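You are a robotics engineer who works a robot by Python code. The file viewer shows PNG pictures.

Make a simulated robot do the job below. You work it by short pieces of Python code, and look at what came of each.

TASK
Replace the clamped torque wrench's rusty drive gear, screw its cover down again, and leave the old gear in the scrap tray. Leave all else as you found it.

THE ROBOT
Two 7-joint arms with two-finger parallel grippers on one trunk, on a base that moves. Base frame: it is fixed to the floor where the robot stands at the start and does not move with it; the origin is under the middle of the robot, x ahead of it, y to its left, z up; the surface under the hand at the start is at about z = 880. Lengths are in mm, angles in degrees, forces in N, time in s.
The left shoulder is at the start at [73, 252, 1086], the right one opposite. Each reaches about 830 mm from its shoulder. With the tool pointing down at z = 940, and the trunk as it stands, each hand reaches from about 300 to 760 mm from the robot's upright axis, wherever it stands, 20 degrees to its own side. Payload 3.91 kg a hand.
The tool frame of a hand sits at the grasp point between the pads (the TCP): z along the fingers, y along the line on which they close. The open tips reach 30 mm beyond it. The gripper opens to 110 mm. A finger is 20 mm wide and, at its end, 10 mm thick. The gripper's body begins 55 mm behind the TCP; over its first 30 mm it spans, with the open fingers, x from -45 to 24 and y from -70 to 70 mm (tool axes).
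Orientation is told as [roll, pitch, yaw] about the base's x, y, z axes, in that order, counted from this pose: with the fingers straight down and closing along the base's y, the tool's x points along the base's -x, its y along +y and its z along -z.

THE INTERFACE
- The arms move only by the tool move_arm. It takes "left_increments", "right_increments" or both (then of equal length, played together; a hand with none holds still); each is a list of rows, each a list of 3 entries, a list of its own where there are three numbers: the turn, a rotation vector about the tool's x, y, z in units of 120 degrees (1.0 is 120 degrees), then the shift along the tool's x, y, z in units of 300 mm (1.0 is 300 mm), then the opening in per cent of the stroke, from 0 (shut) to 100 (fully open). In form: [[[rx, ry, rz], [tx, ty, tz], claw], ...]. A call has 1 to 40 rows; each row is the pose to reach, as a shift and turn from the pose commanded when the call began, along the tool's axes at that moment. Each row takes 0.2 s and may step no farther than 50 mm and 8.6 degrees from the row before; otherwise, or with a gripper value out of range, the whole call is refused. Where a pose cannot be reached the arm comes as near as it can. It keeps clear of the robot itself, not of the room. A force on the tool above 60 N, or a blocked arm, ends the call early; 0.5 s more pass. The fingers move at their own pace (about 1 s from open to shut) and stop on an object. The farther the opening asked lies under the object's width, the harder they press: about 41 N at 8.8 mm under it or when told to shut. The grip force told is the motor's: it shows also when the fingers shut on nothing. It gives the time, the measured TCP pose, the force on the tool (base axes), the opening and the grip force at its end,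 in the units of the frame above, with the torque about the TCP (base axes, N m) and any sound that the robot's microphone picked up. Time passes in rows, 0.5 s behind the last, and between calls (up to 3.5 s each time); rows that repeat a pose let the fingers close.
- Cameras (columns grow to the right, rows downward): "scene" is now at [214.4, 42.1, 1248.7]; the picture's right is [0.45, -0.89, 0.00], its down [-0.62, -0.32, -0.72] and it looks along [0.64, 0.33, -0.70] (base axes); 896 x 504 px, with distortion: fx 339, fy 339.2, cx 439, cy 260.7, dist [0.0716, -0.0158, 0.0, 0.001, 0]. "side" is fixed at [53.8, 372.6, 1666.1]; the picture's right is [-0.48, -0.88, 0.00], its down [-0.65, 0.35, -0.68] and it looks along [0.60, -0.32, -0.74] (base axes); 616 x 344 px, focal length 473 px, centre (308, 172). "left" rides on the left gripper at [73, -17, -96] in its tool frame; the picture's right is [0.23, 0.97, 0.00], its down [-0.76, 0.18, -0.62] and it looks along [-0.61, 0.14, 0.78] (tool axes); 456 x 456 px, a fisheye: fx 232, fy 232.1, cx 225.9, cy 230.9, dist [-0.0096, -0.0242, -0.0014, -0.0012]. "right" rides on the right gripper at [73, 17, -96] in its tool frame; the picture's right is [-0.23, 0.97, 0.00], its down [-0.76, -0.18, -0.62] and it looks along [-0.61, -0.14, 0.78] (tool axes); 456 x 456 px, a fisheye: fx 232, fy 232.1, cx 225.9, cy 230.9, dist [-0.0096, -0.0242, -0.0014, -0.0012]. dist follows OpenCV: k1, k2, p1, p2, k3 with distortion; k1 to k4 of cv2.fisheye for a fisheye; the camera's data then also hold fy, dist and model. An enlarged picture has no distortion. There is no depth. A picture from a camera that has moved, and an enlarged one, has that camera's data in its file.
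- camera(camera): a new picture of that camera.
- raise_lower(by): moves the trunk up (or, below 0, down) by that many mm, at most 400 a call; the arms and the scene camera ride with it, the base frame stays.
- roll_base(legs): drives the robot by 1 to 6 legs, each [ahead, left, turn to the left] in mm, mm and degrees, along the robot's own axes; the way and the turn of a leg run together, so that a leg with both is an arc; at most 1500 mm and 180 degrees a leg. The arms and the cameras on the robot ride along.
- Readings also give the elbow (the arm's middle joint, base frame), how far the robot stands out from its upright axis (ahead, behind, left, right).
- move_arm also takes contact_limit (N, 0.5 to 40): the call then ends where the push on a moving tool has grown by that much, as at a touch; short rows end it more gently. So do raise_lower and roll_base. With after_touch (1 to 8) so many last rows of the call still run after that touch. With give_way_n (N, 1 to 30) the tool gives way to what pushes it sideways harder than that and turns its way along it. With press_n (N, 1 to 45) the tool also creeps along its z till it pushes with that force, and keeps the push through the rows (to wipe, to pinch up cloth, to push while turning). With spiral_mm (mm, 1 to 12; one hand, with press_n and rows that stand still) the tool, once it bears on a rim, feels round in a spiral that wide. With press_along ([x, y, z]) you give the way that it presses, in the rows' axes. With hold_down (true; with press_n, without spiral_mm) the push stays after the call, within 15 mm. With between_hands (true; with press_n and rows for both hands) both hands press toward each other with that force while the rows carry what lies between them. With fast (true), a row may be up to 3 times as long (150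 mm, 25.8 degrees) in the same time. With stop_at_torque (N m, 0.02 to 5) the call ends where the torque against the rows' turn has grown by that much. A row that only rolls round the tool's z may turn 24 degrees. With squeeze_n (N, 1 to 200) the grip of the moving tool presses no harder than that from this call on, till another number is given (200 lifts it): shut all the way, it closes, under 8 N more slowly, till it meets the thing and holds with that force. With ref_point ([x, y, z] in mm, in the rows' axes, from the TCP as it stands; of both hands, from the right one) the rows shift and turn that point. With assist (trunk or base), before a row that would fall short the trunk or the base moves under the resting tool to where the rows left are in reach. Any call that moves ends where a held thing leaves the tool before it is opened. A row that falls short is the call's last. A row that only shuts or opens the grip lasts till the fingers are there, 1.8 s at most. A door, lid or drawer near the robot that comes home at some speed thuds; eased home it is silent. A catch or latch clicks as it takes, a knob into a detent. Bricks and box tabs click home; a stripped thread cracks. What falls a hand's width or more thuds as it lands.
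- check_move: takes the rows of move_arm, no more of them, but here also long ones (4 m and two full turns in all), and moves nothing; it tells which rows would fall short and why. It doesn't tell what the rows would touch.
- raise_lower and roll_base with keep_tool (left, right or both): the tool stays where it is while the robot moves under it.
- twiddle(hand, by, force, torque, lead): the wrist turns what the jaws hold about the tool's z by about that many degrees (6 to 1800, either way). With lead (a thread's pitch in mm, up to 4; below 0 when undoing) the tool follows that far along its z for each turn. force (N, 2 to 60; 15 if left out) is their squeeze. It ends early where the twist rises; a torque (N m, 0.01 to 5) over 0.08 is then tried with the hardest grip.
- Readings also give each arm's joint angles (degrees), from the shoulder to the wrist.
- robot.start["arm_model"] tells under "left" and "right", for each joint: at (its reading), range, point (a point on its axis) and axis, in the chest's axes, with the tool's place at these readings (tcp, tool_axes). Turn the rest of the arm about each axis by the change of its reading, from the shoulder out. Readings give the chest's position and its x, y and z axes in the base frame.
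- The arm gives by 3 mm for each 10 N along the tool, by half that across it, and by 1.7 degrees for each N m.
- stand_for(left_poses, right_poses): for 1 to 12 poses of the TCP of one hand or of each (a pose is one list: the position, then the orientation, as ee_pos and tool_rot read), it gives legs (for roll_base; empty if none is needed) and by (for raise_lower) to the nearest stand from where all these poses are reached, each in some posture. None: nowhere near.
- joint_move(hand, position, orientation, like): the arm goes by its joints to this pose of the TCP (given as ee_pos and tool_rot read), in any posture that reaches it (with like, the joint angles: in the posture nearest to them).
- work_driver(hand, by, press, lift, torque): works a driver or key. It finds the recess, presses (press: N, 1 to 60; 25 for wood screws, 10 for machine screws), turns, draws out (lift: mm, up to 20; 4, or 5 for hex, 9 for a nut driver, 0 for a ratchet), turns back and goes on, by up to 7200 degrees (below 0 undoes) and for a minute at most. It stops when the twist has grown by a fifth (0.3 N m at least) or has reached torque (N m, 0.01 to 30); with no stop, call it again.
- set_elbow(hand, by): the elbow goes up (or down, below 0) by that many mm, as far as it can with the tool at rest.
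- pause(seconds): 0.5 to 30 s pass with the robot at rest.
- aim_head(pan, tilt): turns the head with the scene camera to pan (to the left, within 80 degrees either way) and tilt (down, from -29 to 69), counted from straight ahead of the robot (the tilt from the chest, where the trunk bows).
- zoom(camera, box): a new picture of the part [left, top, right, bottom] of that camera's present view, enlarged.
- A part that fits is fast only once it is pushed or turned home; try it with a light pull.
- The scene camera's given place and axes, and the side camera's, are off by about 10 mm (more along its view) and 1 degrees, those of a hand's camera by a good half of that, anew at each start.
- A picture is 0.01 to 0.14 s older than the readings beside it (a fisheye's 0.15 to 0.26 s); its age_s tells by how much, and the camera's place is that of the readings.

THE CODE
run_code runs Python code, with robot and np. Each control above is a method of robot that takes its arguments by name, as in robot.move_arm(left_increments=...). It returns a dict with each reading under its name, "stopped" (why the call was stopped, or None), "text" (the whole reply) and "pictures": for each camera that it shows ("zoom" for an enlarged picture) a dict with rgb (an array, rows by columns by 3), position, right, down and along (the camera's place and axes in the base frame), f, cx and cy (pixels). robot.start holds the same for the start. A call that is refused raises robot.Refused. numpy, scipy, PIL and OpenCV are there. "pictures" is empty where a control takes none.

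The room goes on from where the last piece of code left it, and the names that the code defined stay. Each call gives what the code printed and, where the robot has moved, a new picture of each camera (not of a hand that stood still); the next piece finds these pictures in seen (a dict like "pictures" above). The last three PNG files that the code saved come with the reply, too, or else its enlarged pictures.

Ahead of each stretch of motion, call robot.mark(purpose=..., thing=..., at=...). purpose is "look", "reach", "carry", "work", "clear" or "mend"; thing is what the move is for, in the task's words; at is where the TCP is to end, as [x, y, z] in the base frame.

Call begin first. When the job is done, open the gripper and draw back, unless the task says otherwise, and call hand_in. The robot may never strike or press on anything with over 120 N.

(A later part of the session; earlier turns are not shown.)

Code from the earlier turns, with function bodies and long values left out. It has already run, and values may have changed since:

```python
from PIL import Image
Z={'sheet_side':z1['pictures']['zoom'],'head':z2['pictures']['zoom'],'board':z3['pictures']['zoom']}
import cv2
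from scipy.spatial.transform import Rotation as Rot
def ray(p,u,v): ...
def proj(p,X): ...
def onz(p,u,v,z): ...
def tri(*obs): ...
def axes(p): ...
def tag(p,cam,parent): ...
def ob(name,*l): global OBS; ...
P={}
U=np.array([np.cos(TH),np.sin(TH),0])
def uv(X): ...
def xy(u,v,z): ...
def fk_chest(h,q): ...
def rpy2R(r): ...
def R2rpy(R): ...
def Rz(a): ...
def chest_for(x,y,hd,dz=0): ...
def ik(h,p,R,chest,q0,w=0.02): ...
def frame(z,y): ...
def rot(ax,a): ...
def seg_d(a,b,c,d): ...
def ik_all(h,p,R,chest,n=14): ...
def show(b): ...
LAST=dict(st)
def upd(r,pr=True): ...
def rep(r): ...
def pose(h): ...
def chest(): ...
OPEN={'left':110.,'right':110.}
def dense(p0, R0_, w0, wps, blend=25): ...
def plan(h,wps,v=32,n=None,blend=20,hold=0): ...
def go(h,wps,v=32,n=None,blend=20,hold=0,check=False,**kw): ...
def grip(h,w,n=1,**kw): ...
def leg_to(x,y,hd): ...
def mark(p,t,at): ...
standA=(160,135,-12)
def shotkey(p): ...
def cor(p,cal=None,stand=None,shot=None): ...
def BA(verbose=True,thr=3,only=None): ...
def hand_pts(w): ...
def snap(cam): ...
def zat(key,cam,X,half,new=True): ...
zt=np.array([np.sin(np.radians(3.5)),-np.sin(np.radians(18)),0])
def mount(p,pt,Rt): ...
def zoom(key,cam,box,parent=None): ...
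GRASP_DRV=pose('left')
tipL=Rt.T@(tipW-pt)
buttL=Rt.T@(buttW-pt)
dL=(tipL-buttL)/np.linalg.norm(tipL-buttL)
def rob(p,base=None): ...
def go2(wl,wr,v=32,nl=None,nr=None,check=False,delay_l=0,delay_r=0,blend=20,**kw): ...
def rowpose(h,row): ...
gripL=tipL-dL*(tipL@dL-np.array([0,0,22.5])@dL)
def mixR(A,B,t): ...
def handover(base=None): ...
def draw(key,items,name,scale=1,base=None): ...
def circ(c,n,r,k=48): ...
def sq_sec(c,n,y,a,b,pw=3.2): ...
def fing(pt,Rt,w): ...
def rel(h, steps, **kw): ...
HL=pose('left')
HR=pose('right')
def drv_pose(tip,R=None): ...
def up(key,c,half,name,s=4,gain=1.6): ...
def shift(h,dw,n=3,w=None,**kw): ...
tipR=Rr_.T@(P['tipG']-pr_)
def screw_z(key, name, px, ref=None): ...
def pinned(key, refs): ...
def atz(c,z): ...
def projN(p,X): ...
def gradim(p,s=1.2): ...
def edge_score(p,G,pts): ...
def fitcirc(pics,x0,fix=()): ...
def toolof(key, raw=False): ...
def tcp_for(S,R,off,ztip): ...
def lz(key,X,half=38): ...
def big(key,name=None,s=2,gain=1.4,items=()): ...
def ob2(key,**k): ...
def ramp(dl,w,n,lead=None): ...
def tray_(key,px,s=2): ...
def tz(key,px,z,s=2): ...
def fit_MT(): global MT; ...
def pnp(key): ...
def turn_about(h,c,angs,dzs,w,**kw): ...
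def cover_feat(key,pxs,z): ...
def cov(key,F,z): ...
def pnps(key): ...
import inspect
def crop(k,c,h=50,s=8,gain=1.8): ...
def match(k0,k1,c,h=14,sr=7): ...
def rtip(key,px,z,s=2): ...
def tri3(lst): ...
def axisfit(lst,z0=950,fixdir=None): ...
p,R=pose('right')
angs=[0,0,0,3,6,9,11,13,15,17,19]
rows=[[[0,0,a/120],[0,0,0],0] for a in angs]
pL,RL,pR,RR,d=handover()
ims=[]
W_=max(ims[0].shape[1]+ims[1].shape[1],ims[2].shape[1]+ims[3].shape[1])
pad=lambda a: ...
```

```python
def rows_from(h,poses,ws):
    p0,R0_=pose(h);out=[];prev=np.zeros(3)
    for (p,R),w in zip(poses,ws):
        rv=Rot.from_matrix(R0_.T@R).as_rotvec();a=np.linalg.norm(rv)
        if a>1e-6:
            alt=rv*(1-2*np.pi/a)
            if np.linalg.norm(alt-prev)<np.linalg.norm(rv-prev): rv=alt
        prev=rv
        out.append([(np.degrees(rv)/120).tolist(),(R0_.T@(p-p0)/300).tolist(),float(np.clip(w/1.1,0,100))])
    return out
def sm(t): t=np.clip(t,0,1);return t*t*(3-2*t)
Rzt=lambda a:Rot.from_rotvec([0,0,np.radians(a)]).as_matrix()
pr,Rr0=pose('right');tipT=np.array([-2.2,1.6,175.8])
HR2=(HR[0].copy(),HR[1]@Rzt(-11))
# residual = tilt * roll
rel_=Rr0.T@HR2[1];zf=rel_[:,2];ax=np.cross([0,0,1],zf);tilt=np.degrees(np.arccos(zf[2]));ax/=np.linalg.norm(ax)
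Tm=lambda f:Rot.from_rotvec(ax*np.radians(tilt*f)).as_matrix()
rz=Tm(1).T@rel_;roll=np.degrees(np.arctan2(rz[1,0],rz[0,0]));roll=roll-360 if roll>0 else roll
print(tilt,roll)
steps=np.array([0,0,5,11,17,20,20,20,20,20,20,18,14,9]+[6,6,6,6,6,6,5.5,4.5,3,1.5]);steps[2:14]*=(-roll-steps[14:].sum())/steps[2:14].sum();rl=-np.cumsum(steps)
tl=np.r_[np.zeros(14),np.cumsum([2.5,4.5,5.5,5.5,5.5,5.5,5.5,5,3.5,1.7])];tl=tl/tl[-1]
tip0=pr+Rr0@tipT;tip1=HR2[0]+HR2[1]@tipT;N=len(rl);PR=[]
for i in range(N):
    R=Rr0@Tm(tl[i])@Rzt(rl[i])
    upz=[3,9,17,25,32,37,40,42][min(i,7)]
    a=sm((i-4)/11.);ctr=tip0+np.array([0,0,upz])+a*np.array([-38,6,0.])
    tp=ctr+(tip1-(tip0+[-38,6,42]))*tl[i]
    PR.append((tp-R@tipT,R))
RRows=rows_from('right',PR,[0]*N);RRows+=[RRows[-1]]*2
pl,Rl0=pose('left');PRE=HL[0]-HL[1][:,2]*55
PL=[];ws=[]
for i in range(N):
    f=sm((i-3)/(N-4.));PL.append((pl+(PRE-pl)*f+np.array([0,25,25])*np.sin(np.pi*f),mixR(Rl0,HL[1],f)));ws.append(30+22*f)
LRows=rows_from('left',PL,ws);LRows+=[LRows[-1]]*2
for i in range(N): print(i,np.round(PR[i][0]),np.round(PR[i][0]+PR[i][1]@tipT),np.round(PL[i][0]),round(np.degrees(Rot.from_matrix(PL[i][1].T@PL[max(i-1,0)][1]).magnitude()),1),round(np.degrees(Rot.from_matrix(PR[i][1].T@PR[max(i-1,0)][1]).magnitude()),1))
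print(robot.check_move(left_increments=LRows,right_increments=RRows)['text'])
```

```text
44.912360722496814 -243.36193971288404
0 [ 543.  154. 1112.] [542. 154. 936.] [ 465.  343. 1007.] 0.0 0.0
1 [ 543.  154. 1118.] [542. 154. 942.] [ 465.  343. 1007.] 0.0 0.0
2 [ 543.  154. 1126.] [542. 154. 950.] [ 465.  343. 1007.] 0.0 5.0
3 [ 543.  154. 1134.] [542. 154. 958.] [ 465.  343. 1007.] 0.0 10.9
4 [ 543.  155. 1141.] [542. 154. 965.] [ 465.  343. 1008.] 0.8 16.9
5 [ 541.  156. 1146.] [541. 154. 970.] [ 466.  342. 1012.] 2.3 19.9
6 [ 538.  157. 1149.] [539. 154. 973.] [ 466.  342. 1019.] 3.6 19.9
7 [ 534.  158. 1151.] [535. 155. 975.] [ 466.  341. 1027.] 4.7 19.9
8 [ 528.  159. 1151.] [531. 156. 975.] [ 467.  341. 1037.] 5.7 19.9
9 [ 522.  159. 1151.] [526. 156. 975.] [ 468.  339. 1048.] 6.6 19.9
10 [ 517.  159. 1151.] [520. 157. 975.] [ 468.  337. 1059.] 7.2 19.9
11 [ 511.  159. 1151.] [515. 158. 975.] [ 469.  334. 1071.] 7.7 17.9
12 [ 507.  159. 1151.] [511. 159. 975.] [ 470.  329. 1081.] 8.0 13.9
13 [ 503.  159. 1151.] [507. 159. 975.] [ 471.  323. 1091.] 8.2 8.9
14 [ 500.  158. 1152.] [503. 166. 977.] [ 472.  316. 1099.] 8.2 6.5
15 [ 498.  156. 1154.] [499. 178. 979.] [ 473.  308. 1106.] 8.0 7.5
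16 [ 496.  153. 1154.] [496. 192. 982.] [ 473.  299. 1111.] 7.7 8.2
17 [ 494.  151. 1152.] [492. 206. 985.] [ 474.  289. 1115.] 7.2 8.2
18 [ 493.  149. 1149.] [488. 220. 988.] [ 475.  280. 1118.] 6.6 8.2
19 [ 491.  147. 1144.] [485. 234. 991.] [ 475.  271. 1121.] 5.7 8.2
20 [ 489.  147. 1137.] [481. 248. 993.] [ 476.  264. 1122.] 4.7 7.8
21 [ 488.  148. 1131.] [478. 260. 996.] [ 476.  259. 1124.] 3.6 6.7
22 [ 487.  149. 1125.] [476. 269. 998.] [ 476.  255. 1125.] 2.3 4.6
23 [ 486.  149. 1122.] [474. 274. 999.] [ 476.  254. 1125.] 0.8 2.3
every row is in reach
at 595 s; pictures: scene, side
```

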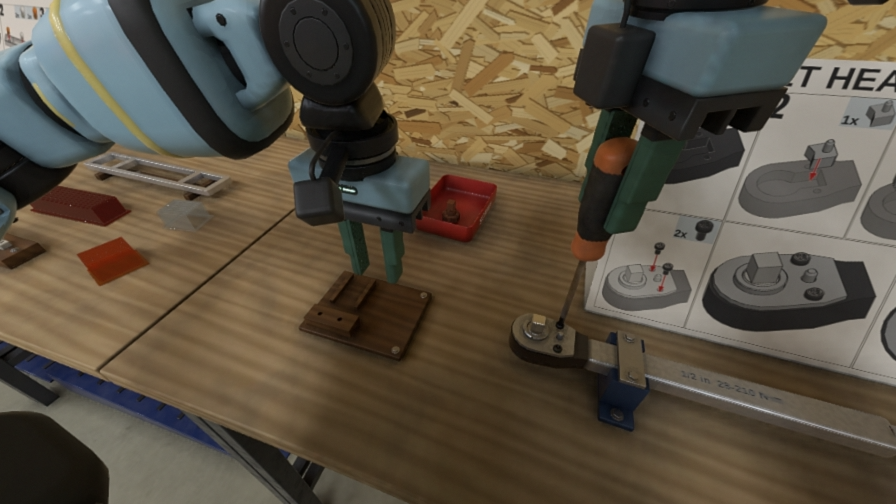

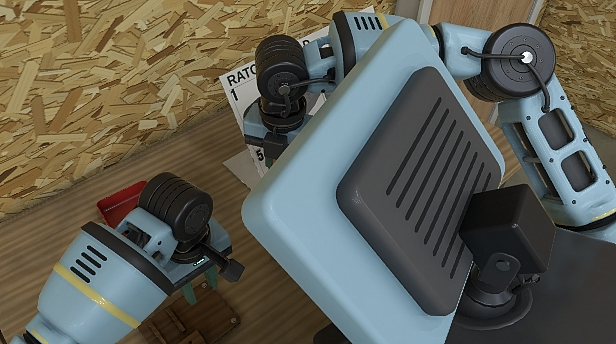

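```python
mark('carry','screwdriver',HR2[0])
try:
    upd(robot.move_arm(left_increments=LRows,right_increments=RRows));OPEN['left']=52
    zat('U2_s','scene',P['sN']+[0,0,8],42);Image.fromarray(Z['U2_s']['rgb']).save('us.png')
    zoom('U2_l','left',[150,110,310,270]);big('U2_l')
    zoom('U2_r','right',[150,110,320,280]);big('U2_r')
except robot.Refused as e: print(e)
```

```text
row 4 steps farther than a row can; nothing moved
at 595 s; pictures: scene, side
```

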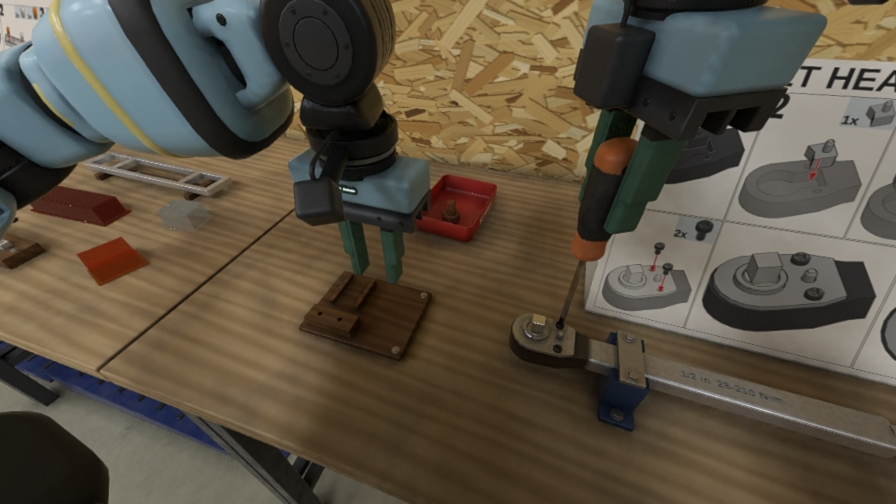

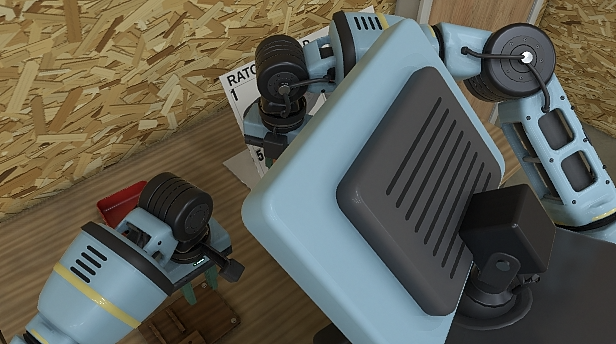

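```python
steps=np.array([0,0,3.5,6.5]+[8.0]*27+[7.5,6,4,2]);steps*=-roll/steps.sum();rl=-np.cumsum(steps);N=len(rl)
tl=sm((np.arange(N)-8)/(N-9.))
PR=[];PL=[];ws=[]
for i in range(N):
    R=Rr0@Tm(tl[i])@Rzt(rl[i])
    upz=[3,9,17,25,32,37,40,42][min(i,7)]
    ctr=tip0+np.array([0,0,upz]);tp=ctr+(tip1-(tip0+[0,0,42]))*tl[i]
    PR.append((tp-R@tipT,R))
    f=sm((i-10)/(N-11.));PL.append((pl+(PRE-pl)*f+np.array([0,25,25])*np.sin(np.pi*f),mixR(Rl0,HL[1],f)));ws.append(30+22*f)
RRows=rows_from('right',PR,[0]*N);RRows+=[RRows[-1]]*2
LRows=rows_from('left',PL,ws);LRows+=[LRows[-1]]*2
st=lambda Q:max(np.degrees(Rot.from_matrix(Q[i][1].T@Q[i-1][1]).magnitude()) for i in range(1,N))
print(N,st(PR),st(PL),[np.round(PR[i][0]).tolist() for i in range(0,N,4)])
rv=np.array([r[0] for r in RRows])*120;print(np.linalg.norm(np.diff(rv,axis=0),axis=1).max())
ck=robot.check_move(left_increments=LRows,right_increments=RRows)['text'];print(ck)
if ck.startswith('every row'):
  try:
    mark('carry','screwdriver',HR2[0])
    upd(robot.move_arm(left_increments=LRows,right_increments=RRows));OPEN['left']=52
    zat('U2_s','scene',P['sN']+[0,0,8],42);Image.fromarray(Z['U2_s']['rgb']).save('us.png')
    zoom('U2_l','left',[150,110,310,270]);big('U2_l')
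    zoom('U2_r','right',[150,110,320,280]);big('U2_r')
  except robot.Refused as e: print(e)
```

```text
35 8.34066851201008 6.845197789979546 [[543.0, 154.0, 1112.0], [543.0, 155.0, 1141.0], [542.0, 156.0, 1151.0], [538.0, 156.0, 1153.0], [528.0, 153.0, 1154.0], [515.0, 150.0, 1152.0], [503.0, 147.0, 1144.0], [492.0, 148.0, 1133.0], [487.0, 149.0, 1124.0]]
10.307263113962355
every row is in reach
t 602.9 stopped: None
  left [476.3, 252.8, 1122.7] uv [ 523.98  127.32 1122.7 ] [-0.1, -59.4, -82.5] F [-0.1, 0.2, 0.8] T [0.01, -0.03, -0.02] w 51.9 0.1 q [109.6, 56.3, -50.7, 116.1, 126.0, -66.5, -28.0]
  right [486.6, 147.9, 1120.5] uv [ 508.05   23.13 1120.5 ] [44.0, -8.6, 14.8] F [-0.7, -0.3, -0.2] T [-0.07, 0.03, -0.05] w 29.1 41.1 q [121.2, 24.6, -59.6, 108.3, -77.2, 74.0, -104.8]
  > left joints allow a turn about the tool's z of: [160.0, -230.0]
  > right joints allow a turn about the tool's z of: [310.0, -70.0]
at 603 s; pictures: scene, right, left, side, us.png, U2_l.png, U2_r.png
```

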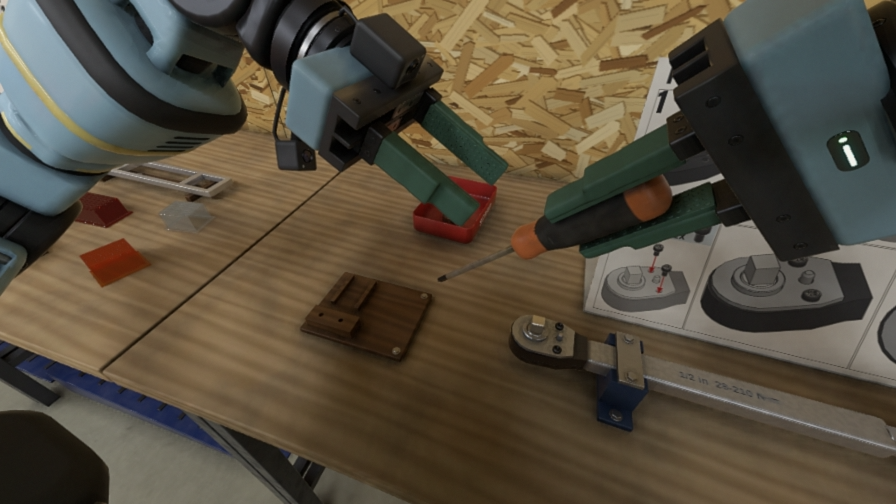

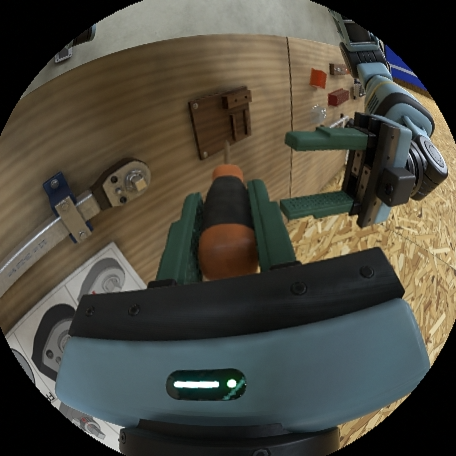

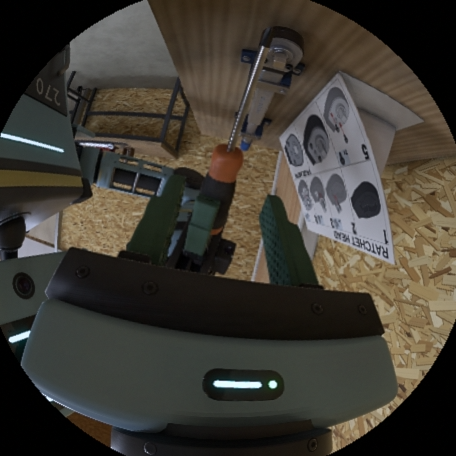

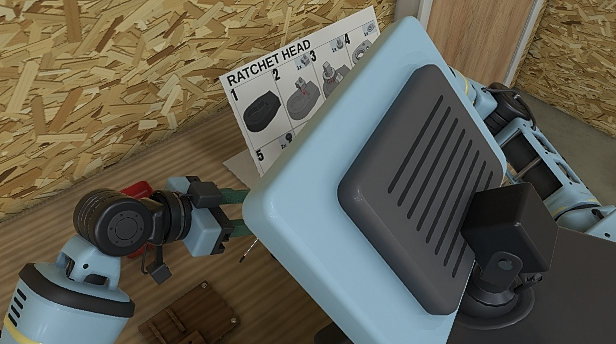

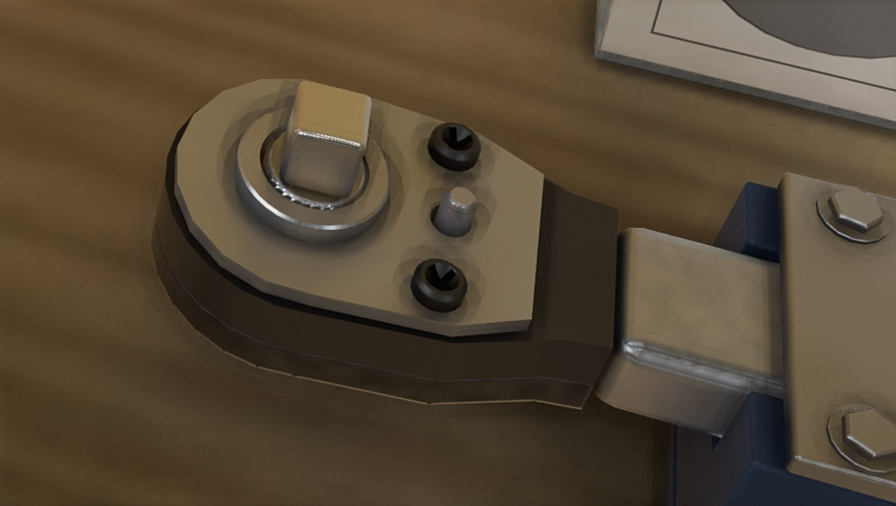

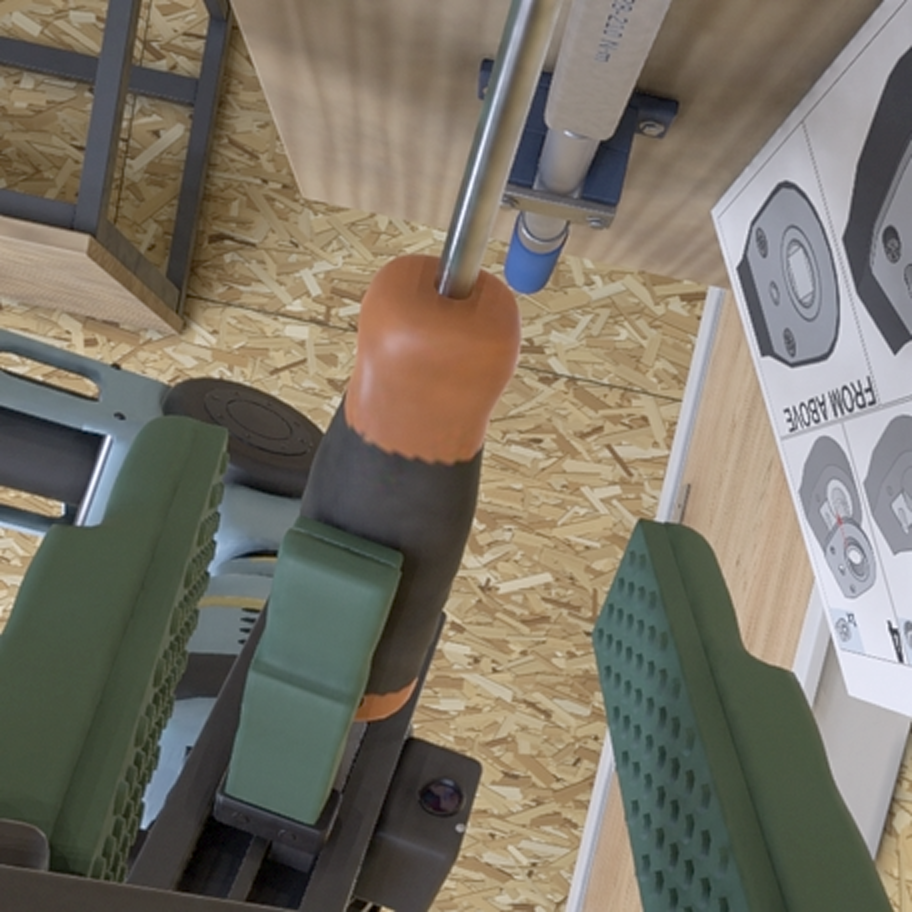

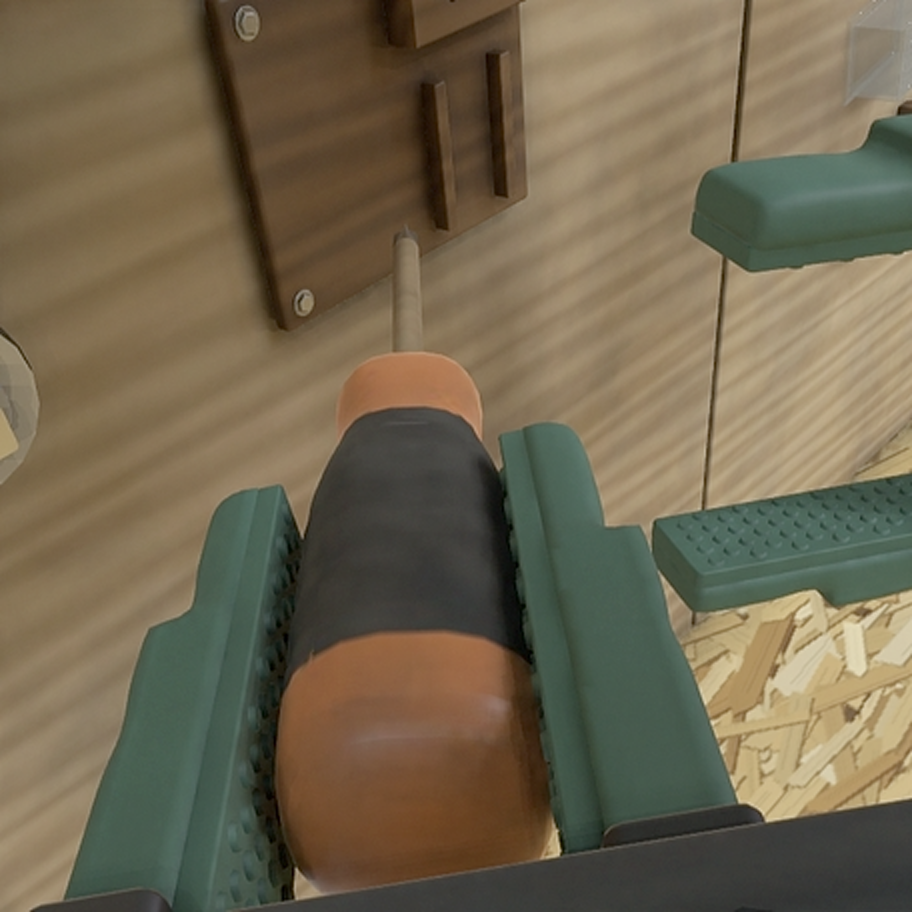

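```python
pl,Rl=pose('left');pr,Rr=pose('right')
def inL(X,pl=pl,Rl=Rl): return Rl.T@(X-pl)
print('now tip',inL(pr+Rr@tipT),'waist',inL(pr+Rr@[-0.7,0.5,54]))
print('then tip',inL(HR[0]+HR[1]@tipR,*HL),'waist',inL(HR[0]+HR[1]@[-0.7,0.6,54.6],*HL))
zoom('U2_l2','left',[170,15,320,165])
t,R=toolof('U2_l')
off=np.array([0,0,55.])
neckL=tipL-dL*102
it=[np.array([t+R@(tipL+off),t+R@(buttL+off)]),t+R@(tipL+off),t+R@(neckL+off)]
big('U2_l',items=it);big('U2_l2',items=it)
t,R=toolof('E_l');big('E_l',items=[np.array([t+R@tipL,t+R@buttL]),t+R@tipL,t+R@neckL])
```

```text
now tip [118.26   1.69  47.18] waist [ 0.48 -1.76 78.08]
then tip [119.03   0.9   -7.66] waist [ 1.23 -2.38 23.22]
at 603 s; pictures: U2_l.png, U2_l2.png, E_l.png
```

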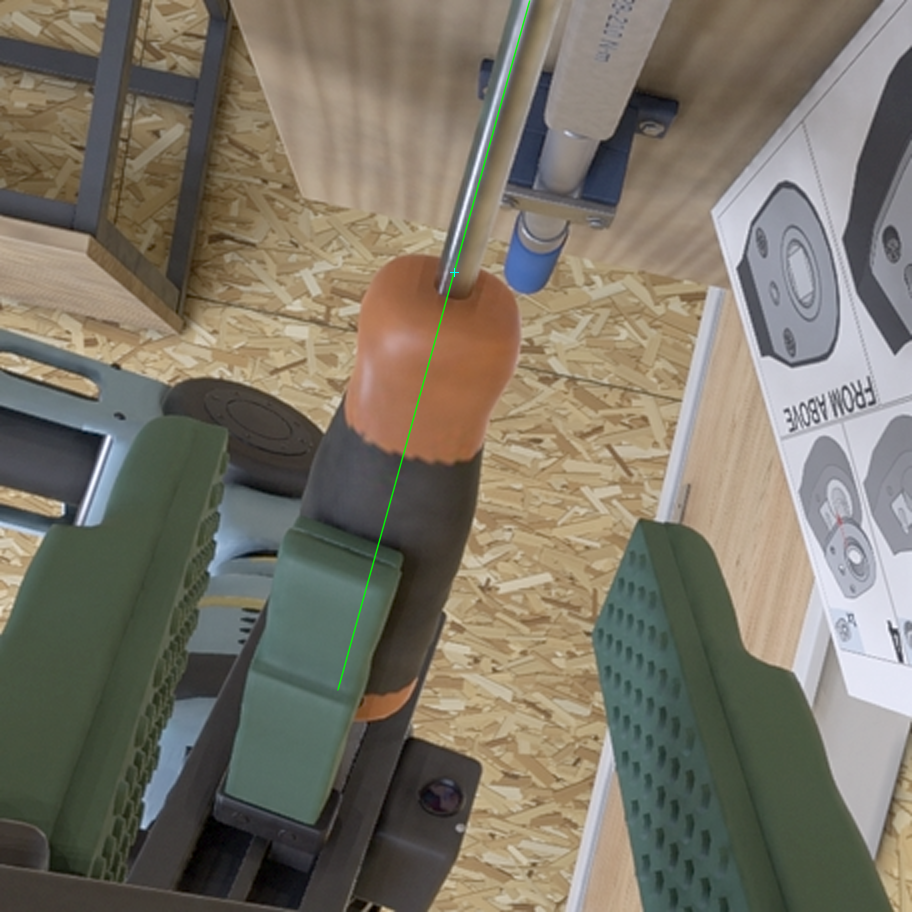

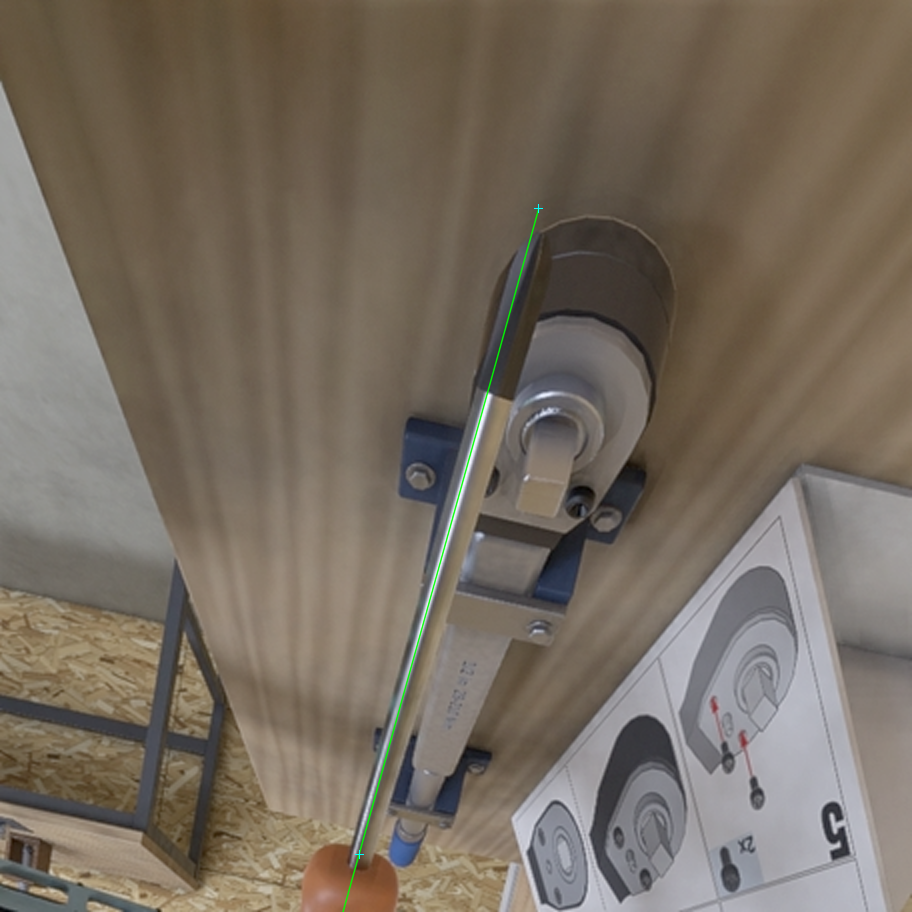

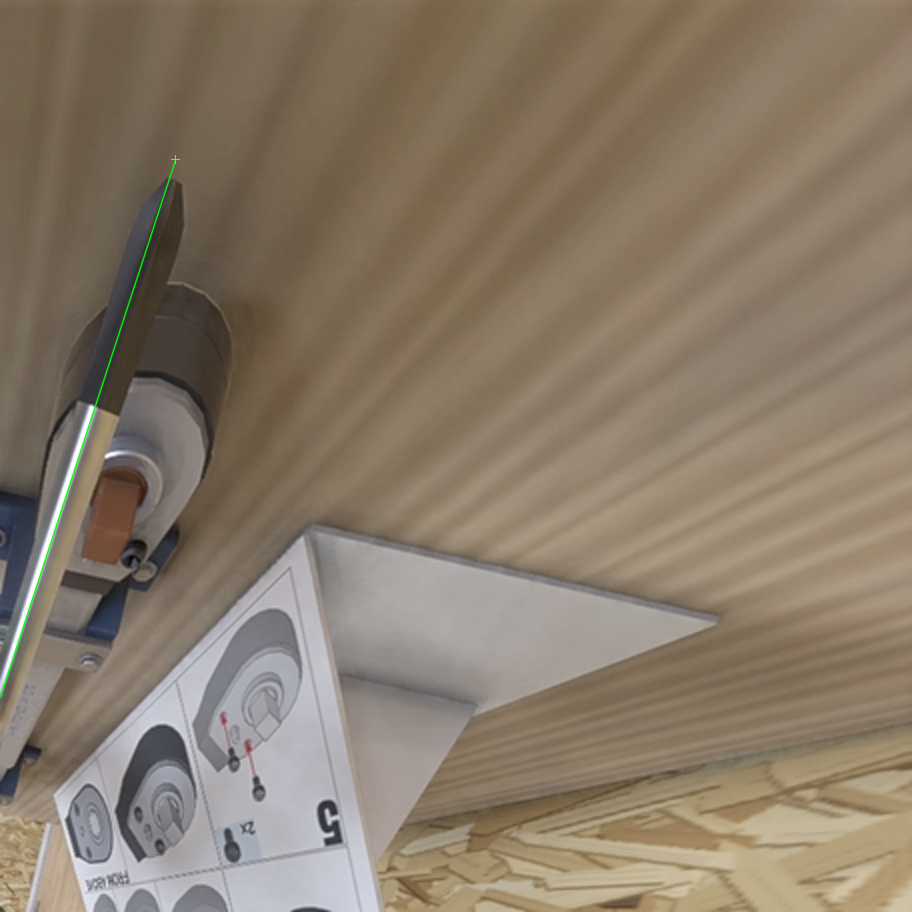

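```python
pl,Rl=pose('left');dl=np.array([-1.0,0.8,54.6])
mark('reach','screwdriver',pl+Rl@dl)
f=[.12,.36,.64,.87,.97,1,1]
rel('left',[(dl*a,52-12*a) for a in f])
zoom('V2_l','left',[150,110,310,270]);zoom('V2_r','right',[150,110,320,280]);zoom('V2_l2','left',[170,5,320,155])
t,R=toolof('V2_l')
it=[np.array([t+R@tipL,t+R@buttL]),t+R@tipL,t+R@neckL]
big('V2_l',items=it);big('V2_r');big('V2_l2',items=it)
```

```text
t 604.5 stopped: None
  left [482.6, 205.9, 1098.3] uv [ 518.5    80.32 1098.3 ] [-0.2, -59.4, -82.5] F [-0.8, 0.7, 0.4] T [0.01, 0.02, 0.01] w 39.7 0.1 q [108.5, 50.6, -54.4, 118.5, 118.2, -61.1, -23.3]
  right [486.4, 147.9, 1120.5] uv [ 507.86   23.18 1120.5 ] [44.0, -8.6, 14.8] F [0.3, 0.8, -0.8] T [-0.03, 0.0, 0.02] w 29.1 40.4 q [121.2, 24.6, -59.6, 108.3, -77.2, 74.0, -104.8]
  > left joints allow a turn about the tool's z of: [160.0, -230.0]
at 605 s; pictures: scene, left, side, V2_l.png, V2_r.png, V2_l2.png
```

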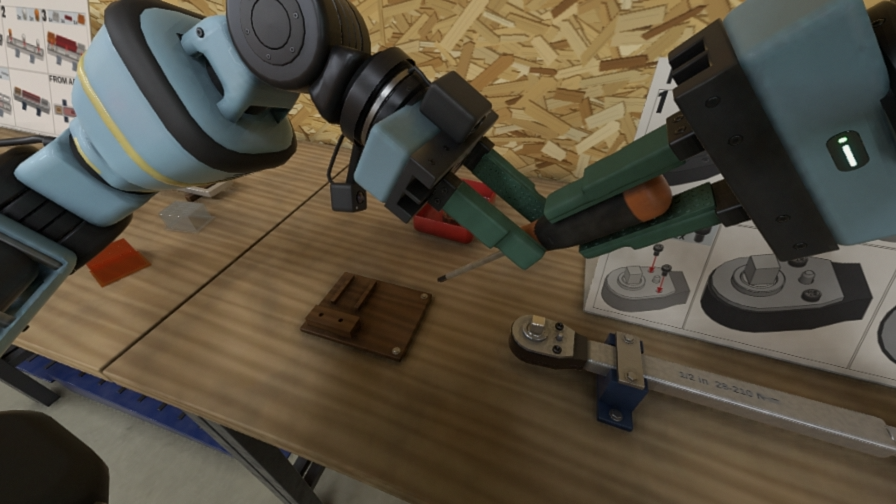

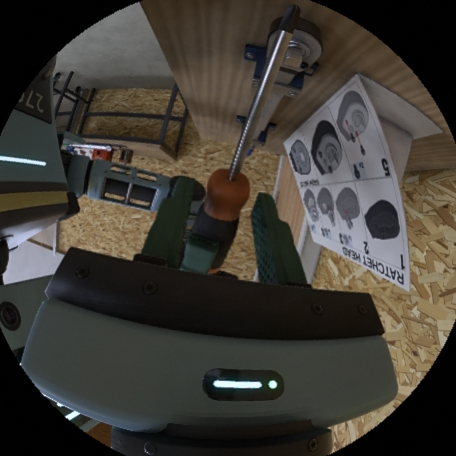

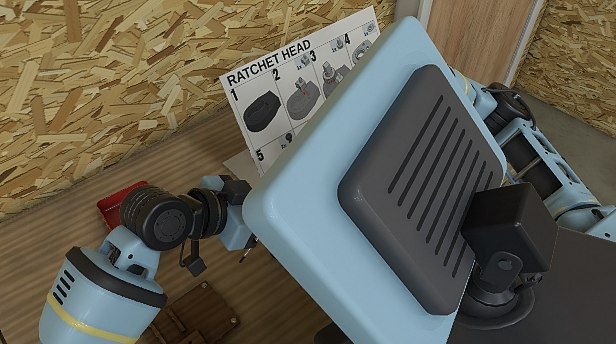

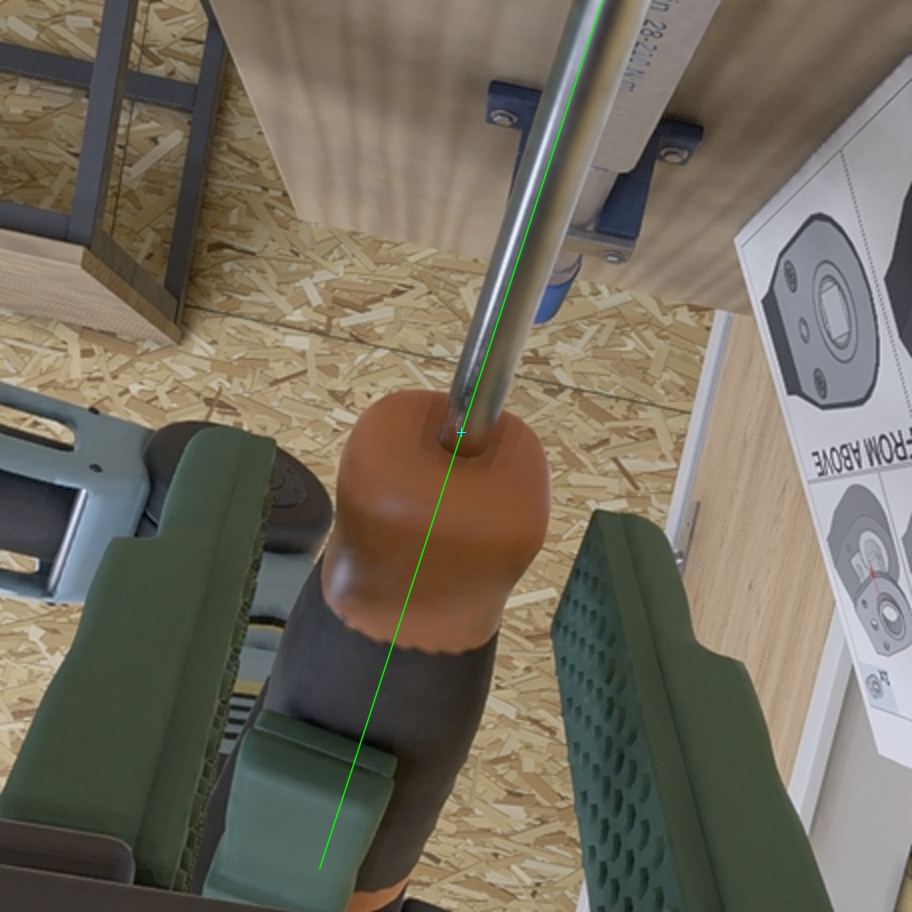

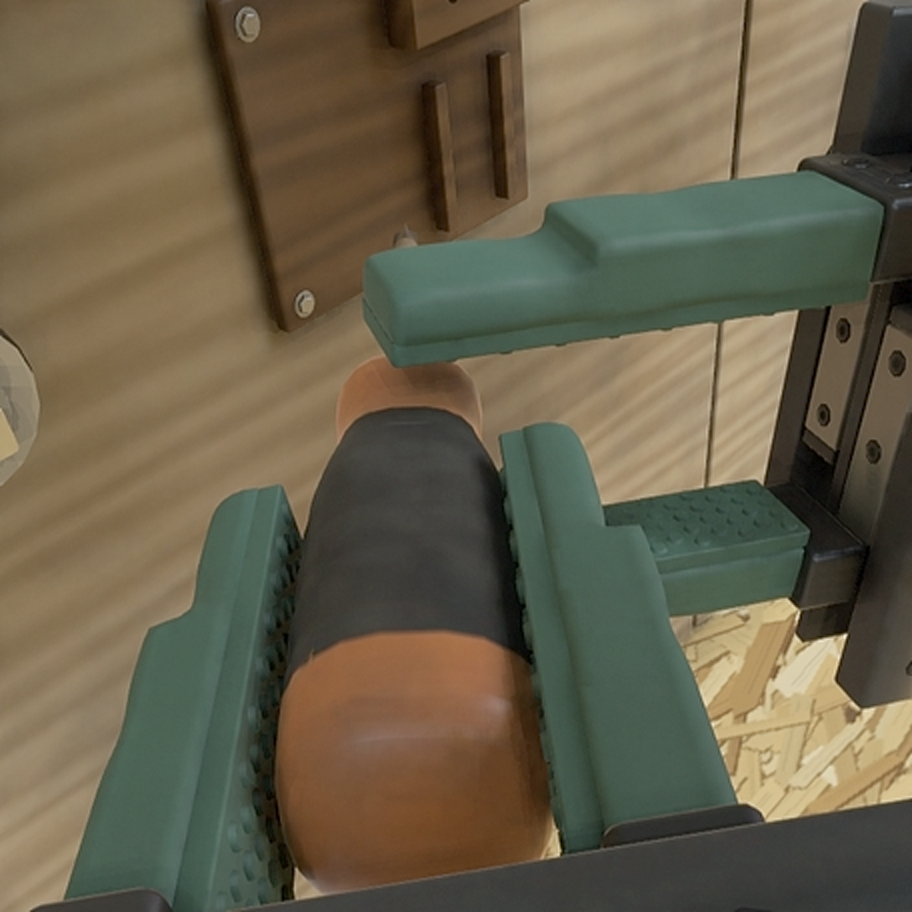

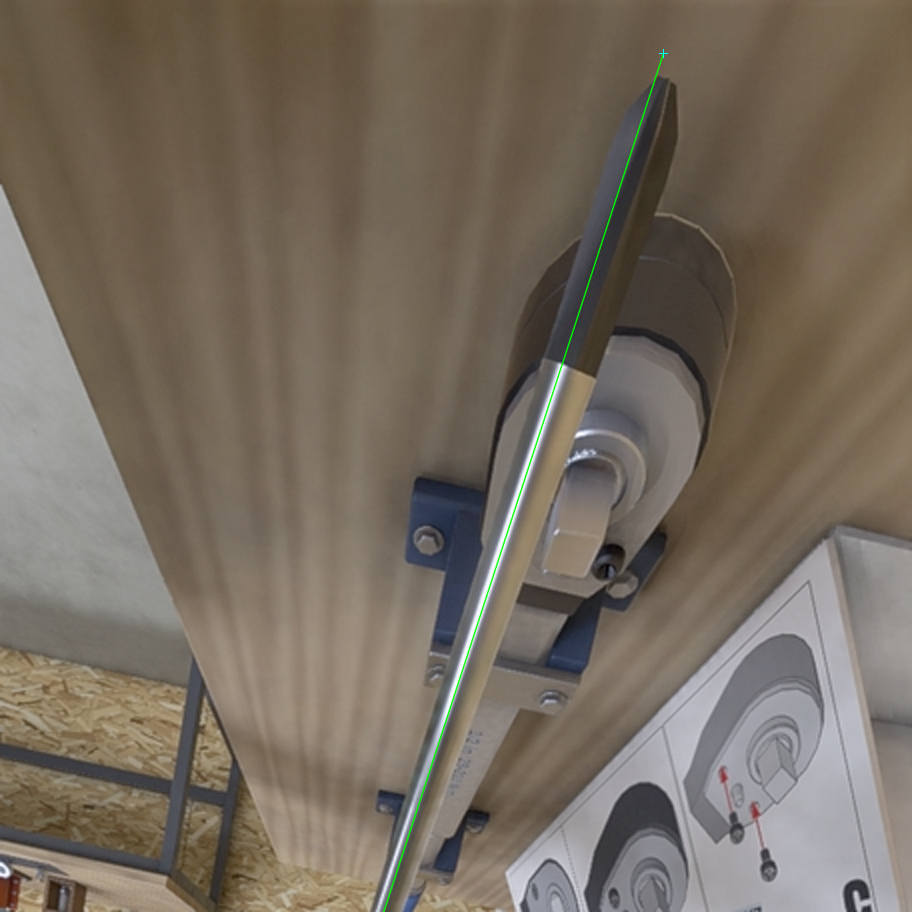

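```python
pl,Rl=pose('left');pr,Rr=pose('right')
print('now tip',inL(pr+Rr@tipT,pl,Rl),'waist',inL(pr+Rr@[-0.7,0.5,54],pl,Rl))
mark('reach','screwdriver',pl)
rel('left',[([0,0.3,0.6],0)],squeeze_n=200)
```

```text
now tip [121.36   1.26  -5.99] waist [ 3.58 -2.13 24.91]
t 605.1 stopped: None
  left [482.6, 205.8, 1098.4] uv [ 518.48   80.22 1098.4 ] [-0.3, -59.5, -82.7] F [-0.4, -0.2, 0.1] T [0.03, -0.02, -0.01] w 25.7 41.3 q [108.5, 50.5, -54.4, 118.5, 118.3, -61.2, -23.3]
  right [486.6, 147.9, 1120.4] uv [ 508.05   23.13 1120.4 ] [44.0, -8.6, 14.8] F [0.6, 0.4, -0.9] T [-0.03, 0.05, 0.03] w 29.1 40.5 q [121.2, 24.6, -59.6, 108.3, -77.2, 74.0, -104.8]
  > left joints allow a turn about the tool's z of: [160.0, -230.0]
at 605 s; pictures: scene, left, side
```

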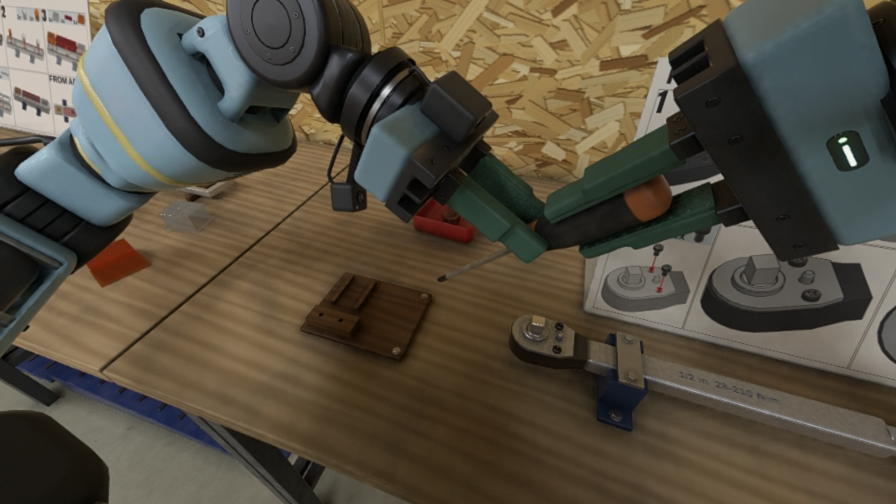

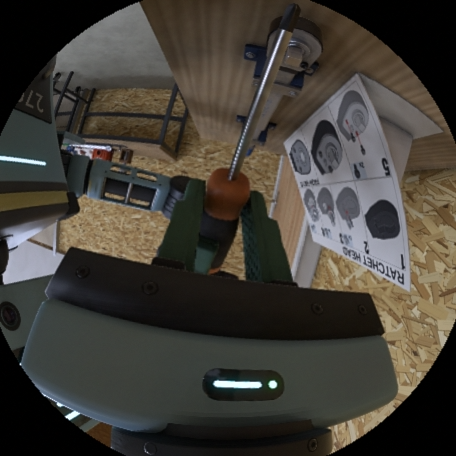

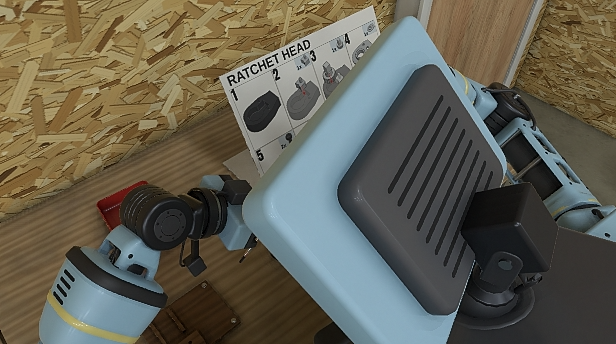

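```python
pr,Rr=pose('right')
mark('clear','screwdriver',pr+Rr@[0,0,-95])
rel('right',[([0,0,0],50)]+[([0,0,-95*a],50) for a in(.08,.28,.55,.8,.95,1)])
zoom('W2_l','left',[150,110,310,270]);zoom('W2_l2','left',[170,5,320,155])
pl,Rl=pose('left');zat('W2_s','scene',pl+Rl@[0,0,25],75)
t,R=toolof('W2_l');it=[np.array([t+R@tipL,t+R@buttL]),t+R@tipL,t+R@neckL]
big('W2_l',items=it);big('W2_l2',items=it);big('W2_s',s=1,items=[np.array([pl+Rl@tipL,pl+Rl@buttL])])
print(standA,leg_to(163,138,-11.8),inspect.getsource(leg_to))
```

```text
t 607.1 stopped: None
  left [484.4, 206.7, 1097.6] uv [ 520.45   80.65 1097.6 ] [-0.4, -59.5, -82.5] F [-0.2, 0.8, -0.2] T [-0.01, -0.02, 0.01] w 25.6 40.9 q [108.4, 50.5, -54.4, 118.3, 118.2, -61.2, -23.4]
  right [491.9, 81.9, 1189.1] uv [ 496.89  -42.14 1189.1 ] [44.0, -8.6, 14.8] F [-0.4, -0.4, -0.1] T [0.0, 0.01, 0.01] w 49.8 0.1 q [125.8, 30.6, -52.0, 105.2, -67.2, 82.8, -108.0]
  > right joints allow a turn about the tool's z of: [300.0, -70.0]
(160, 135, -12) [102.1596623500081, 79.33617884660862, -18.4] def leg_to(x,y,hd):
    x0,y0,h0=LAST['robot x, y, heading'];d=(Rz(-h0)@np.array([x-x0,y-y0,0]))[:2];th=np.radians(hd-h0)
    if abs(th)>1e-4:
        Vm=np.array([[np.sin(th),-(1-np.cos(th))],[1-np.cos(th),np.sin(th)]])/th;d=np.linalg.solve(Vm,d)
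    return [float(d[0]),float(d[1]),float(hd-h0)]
at 607 s; pictures: scene, right, side, W2_l.png, W2_l2.png, W2_s.png
```

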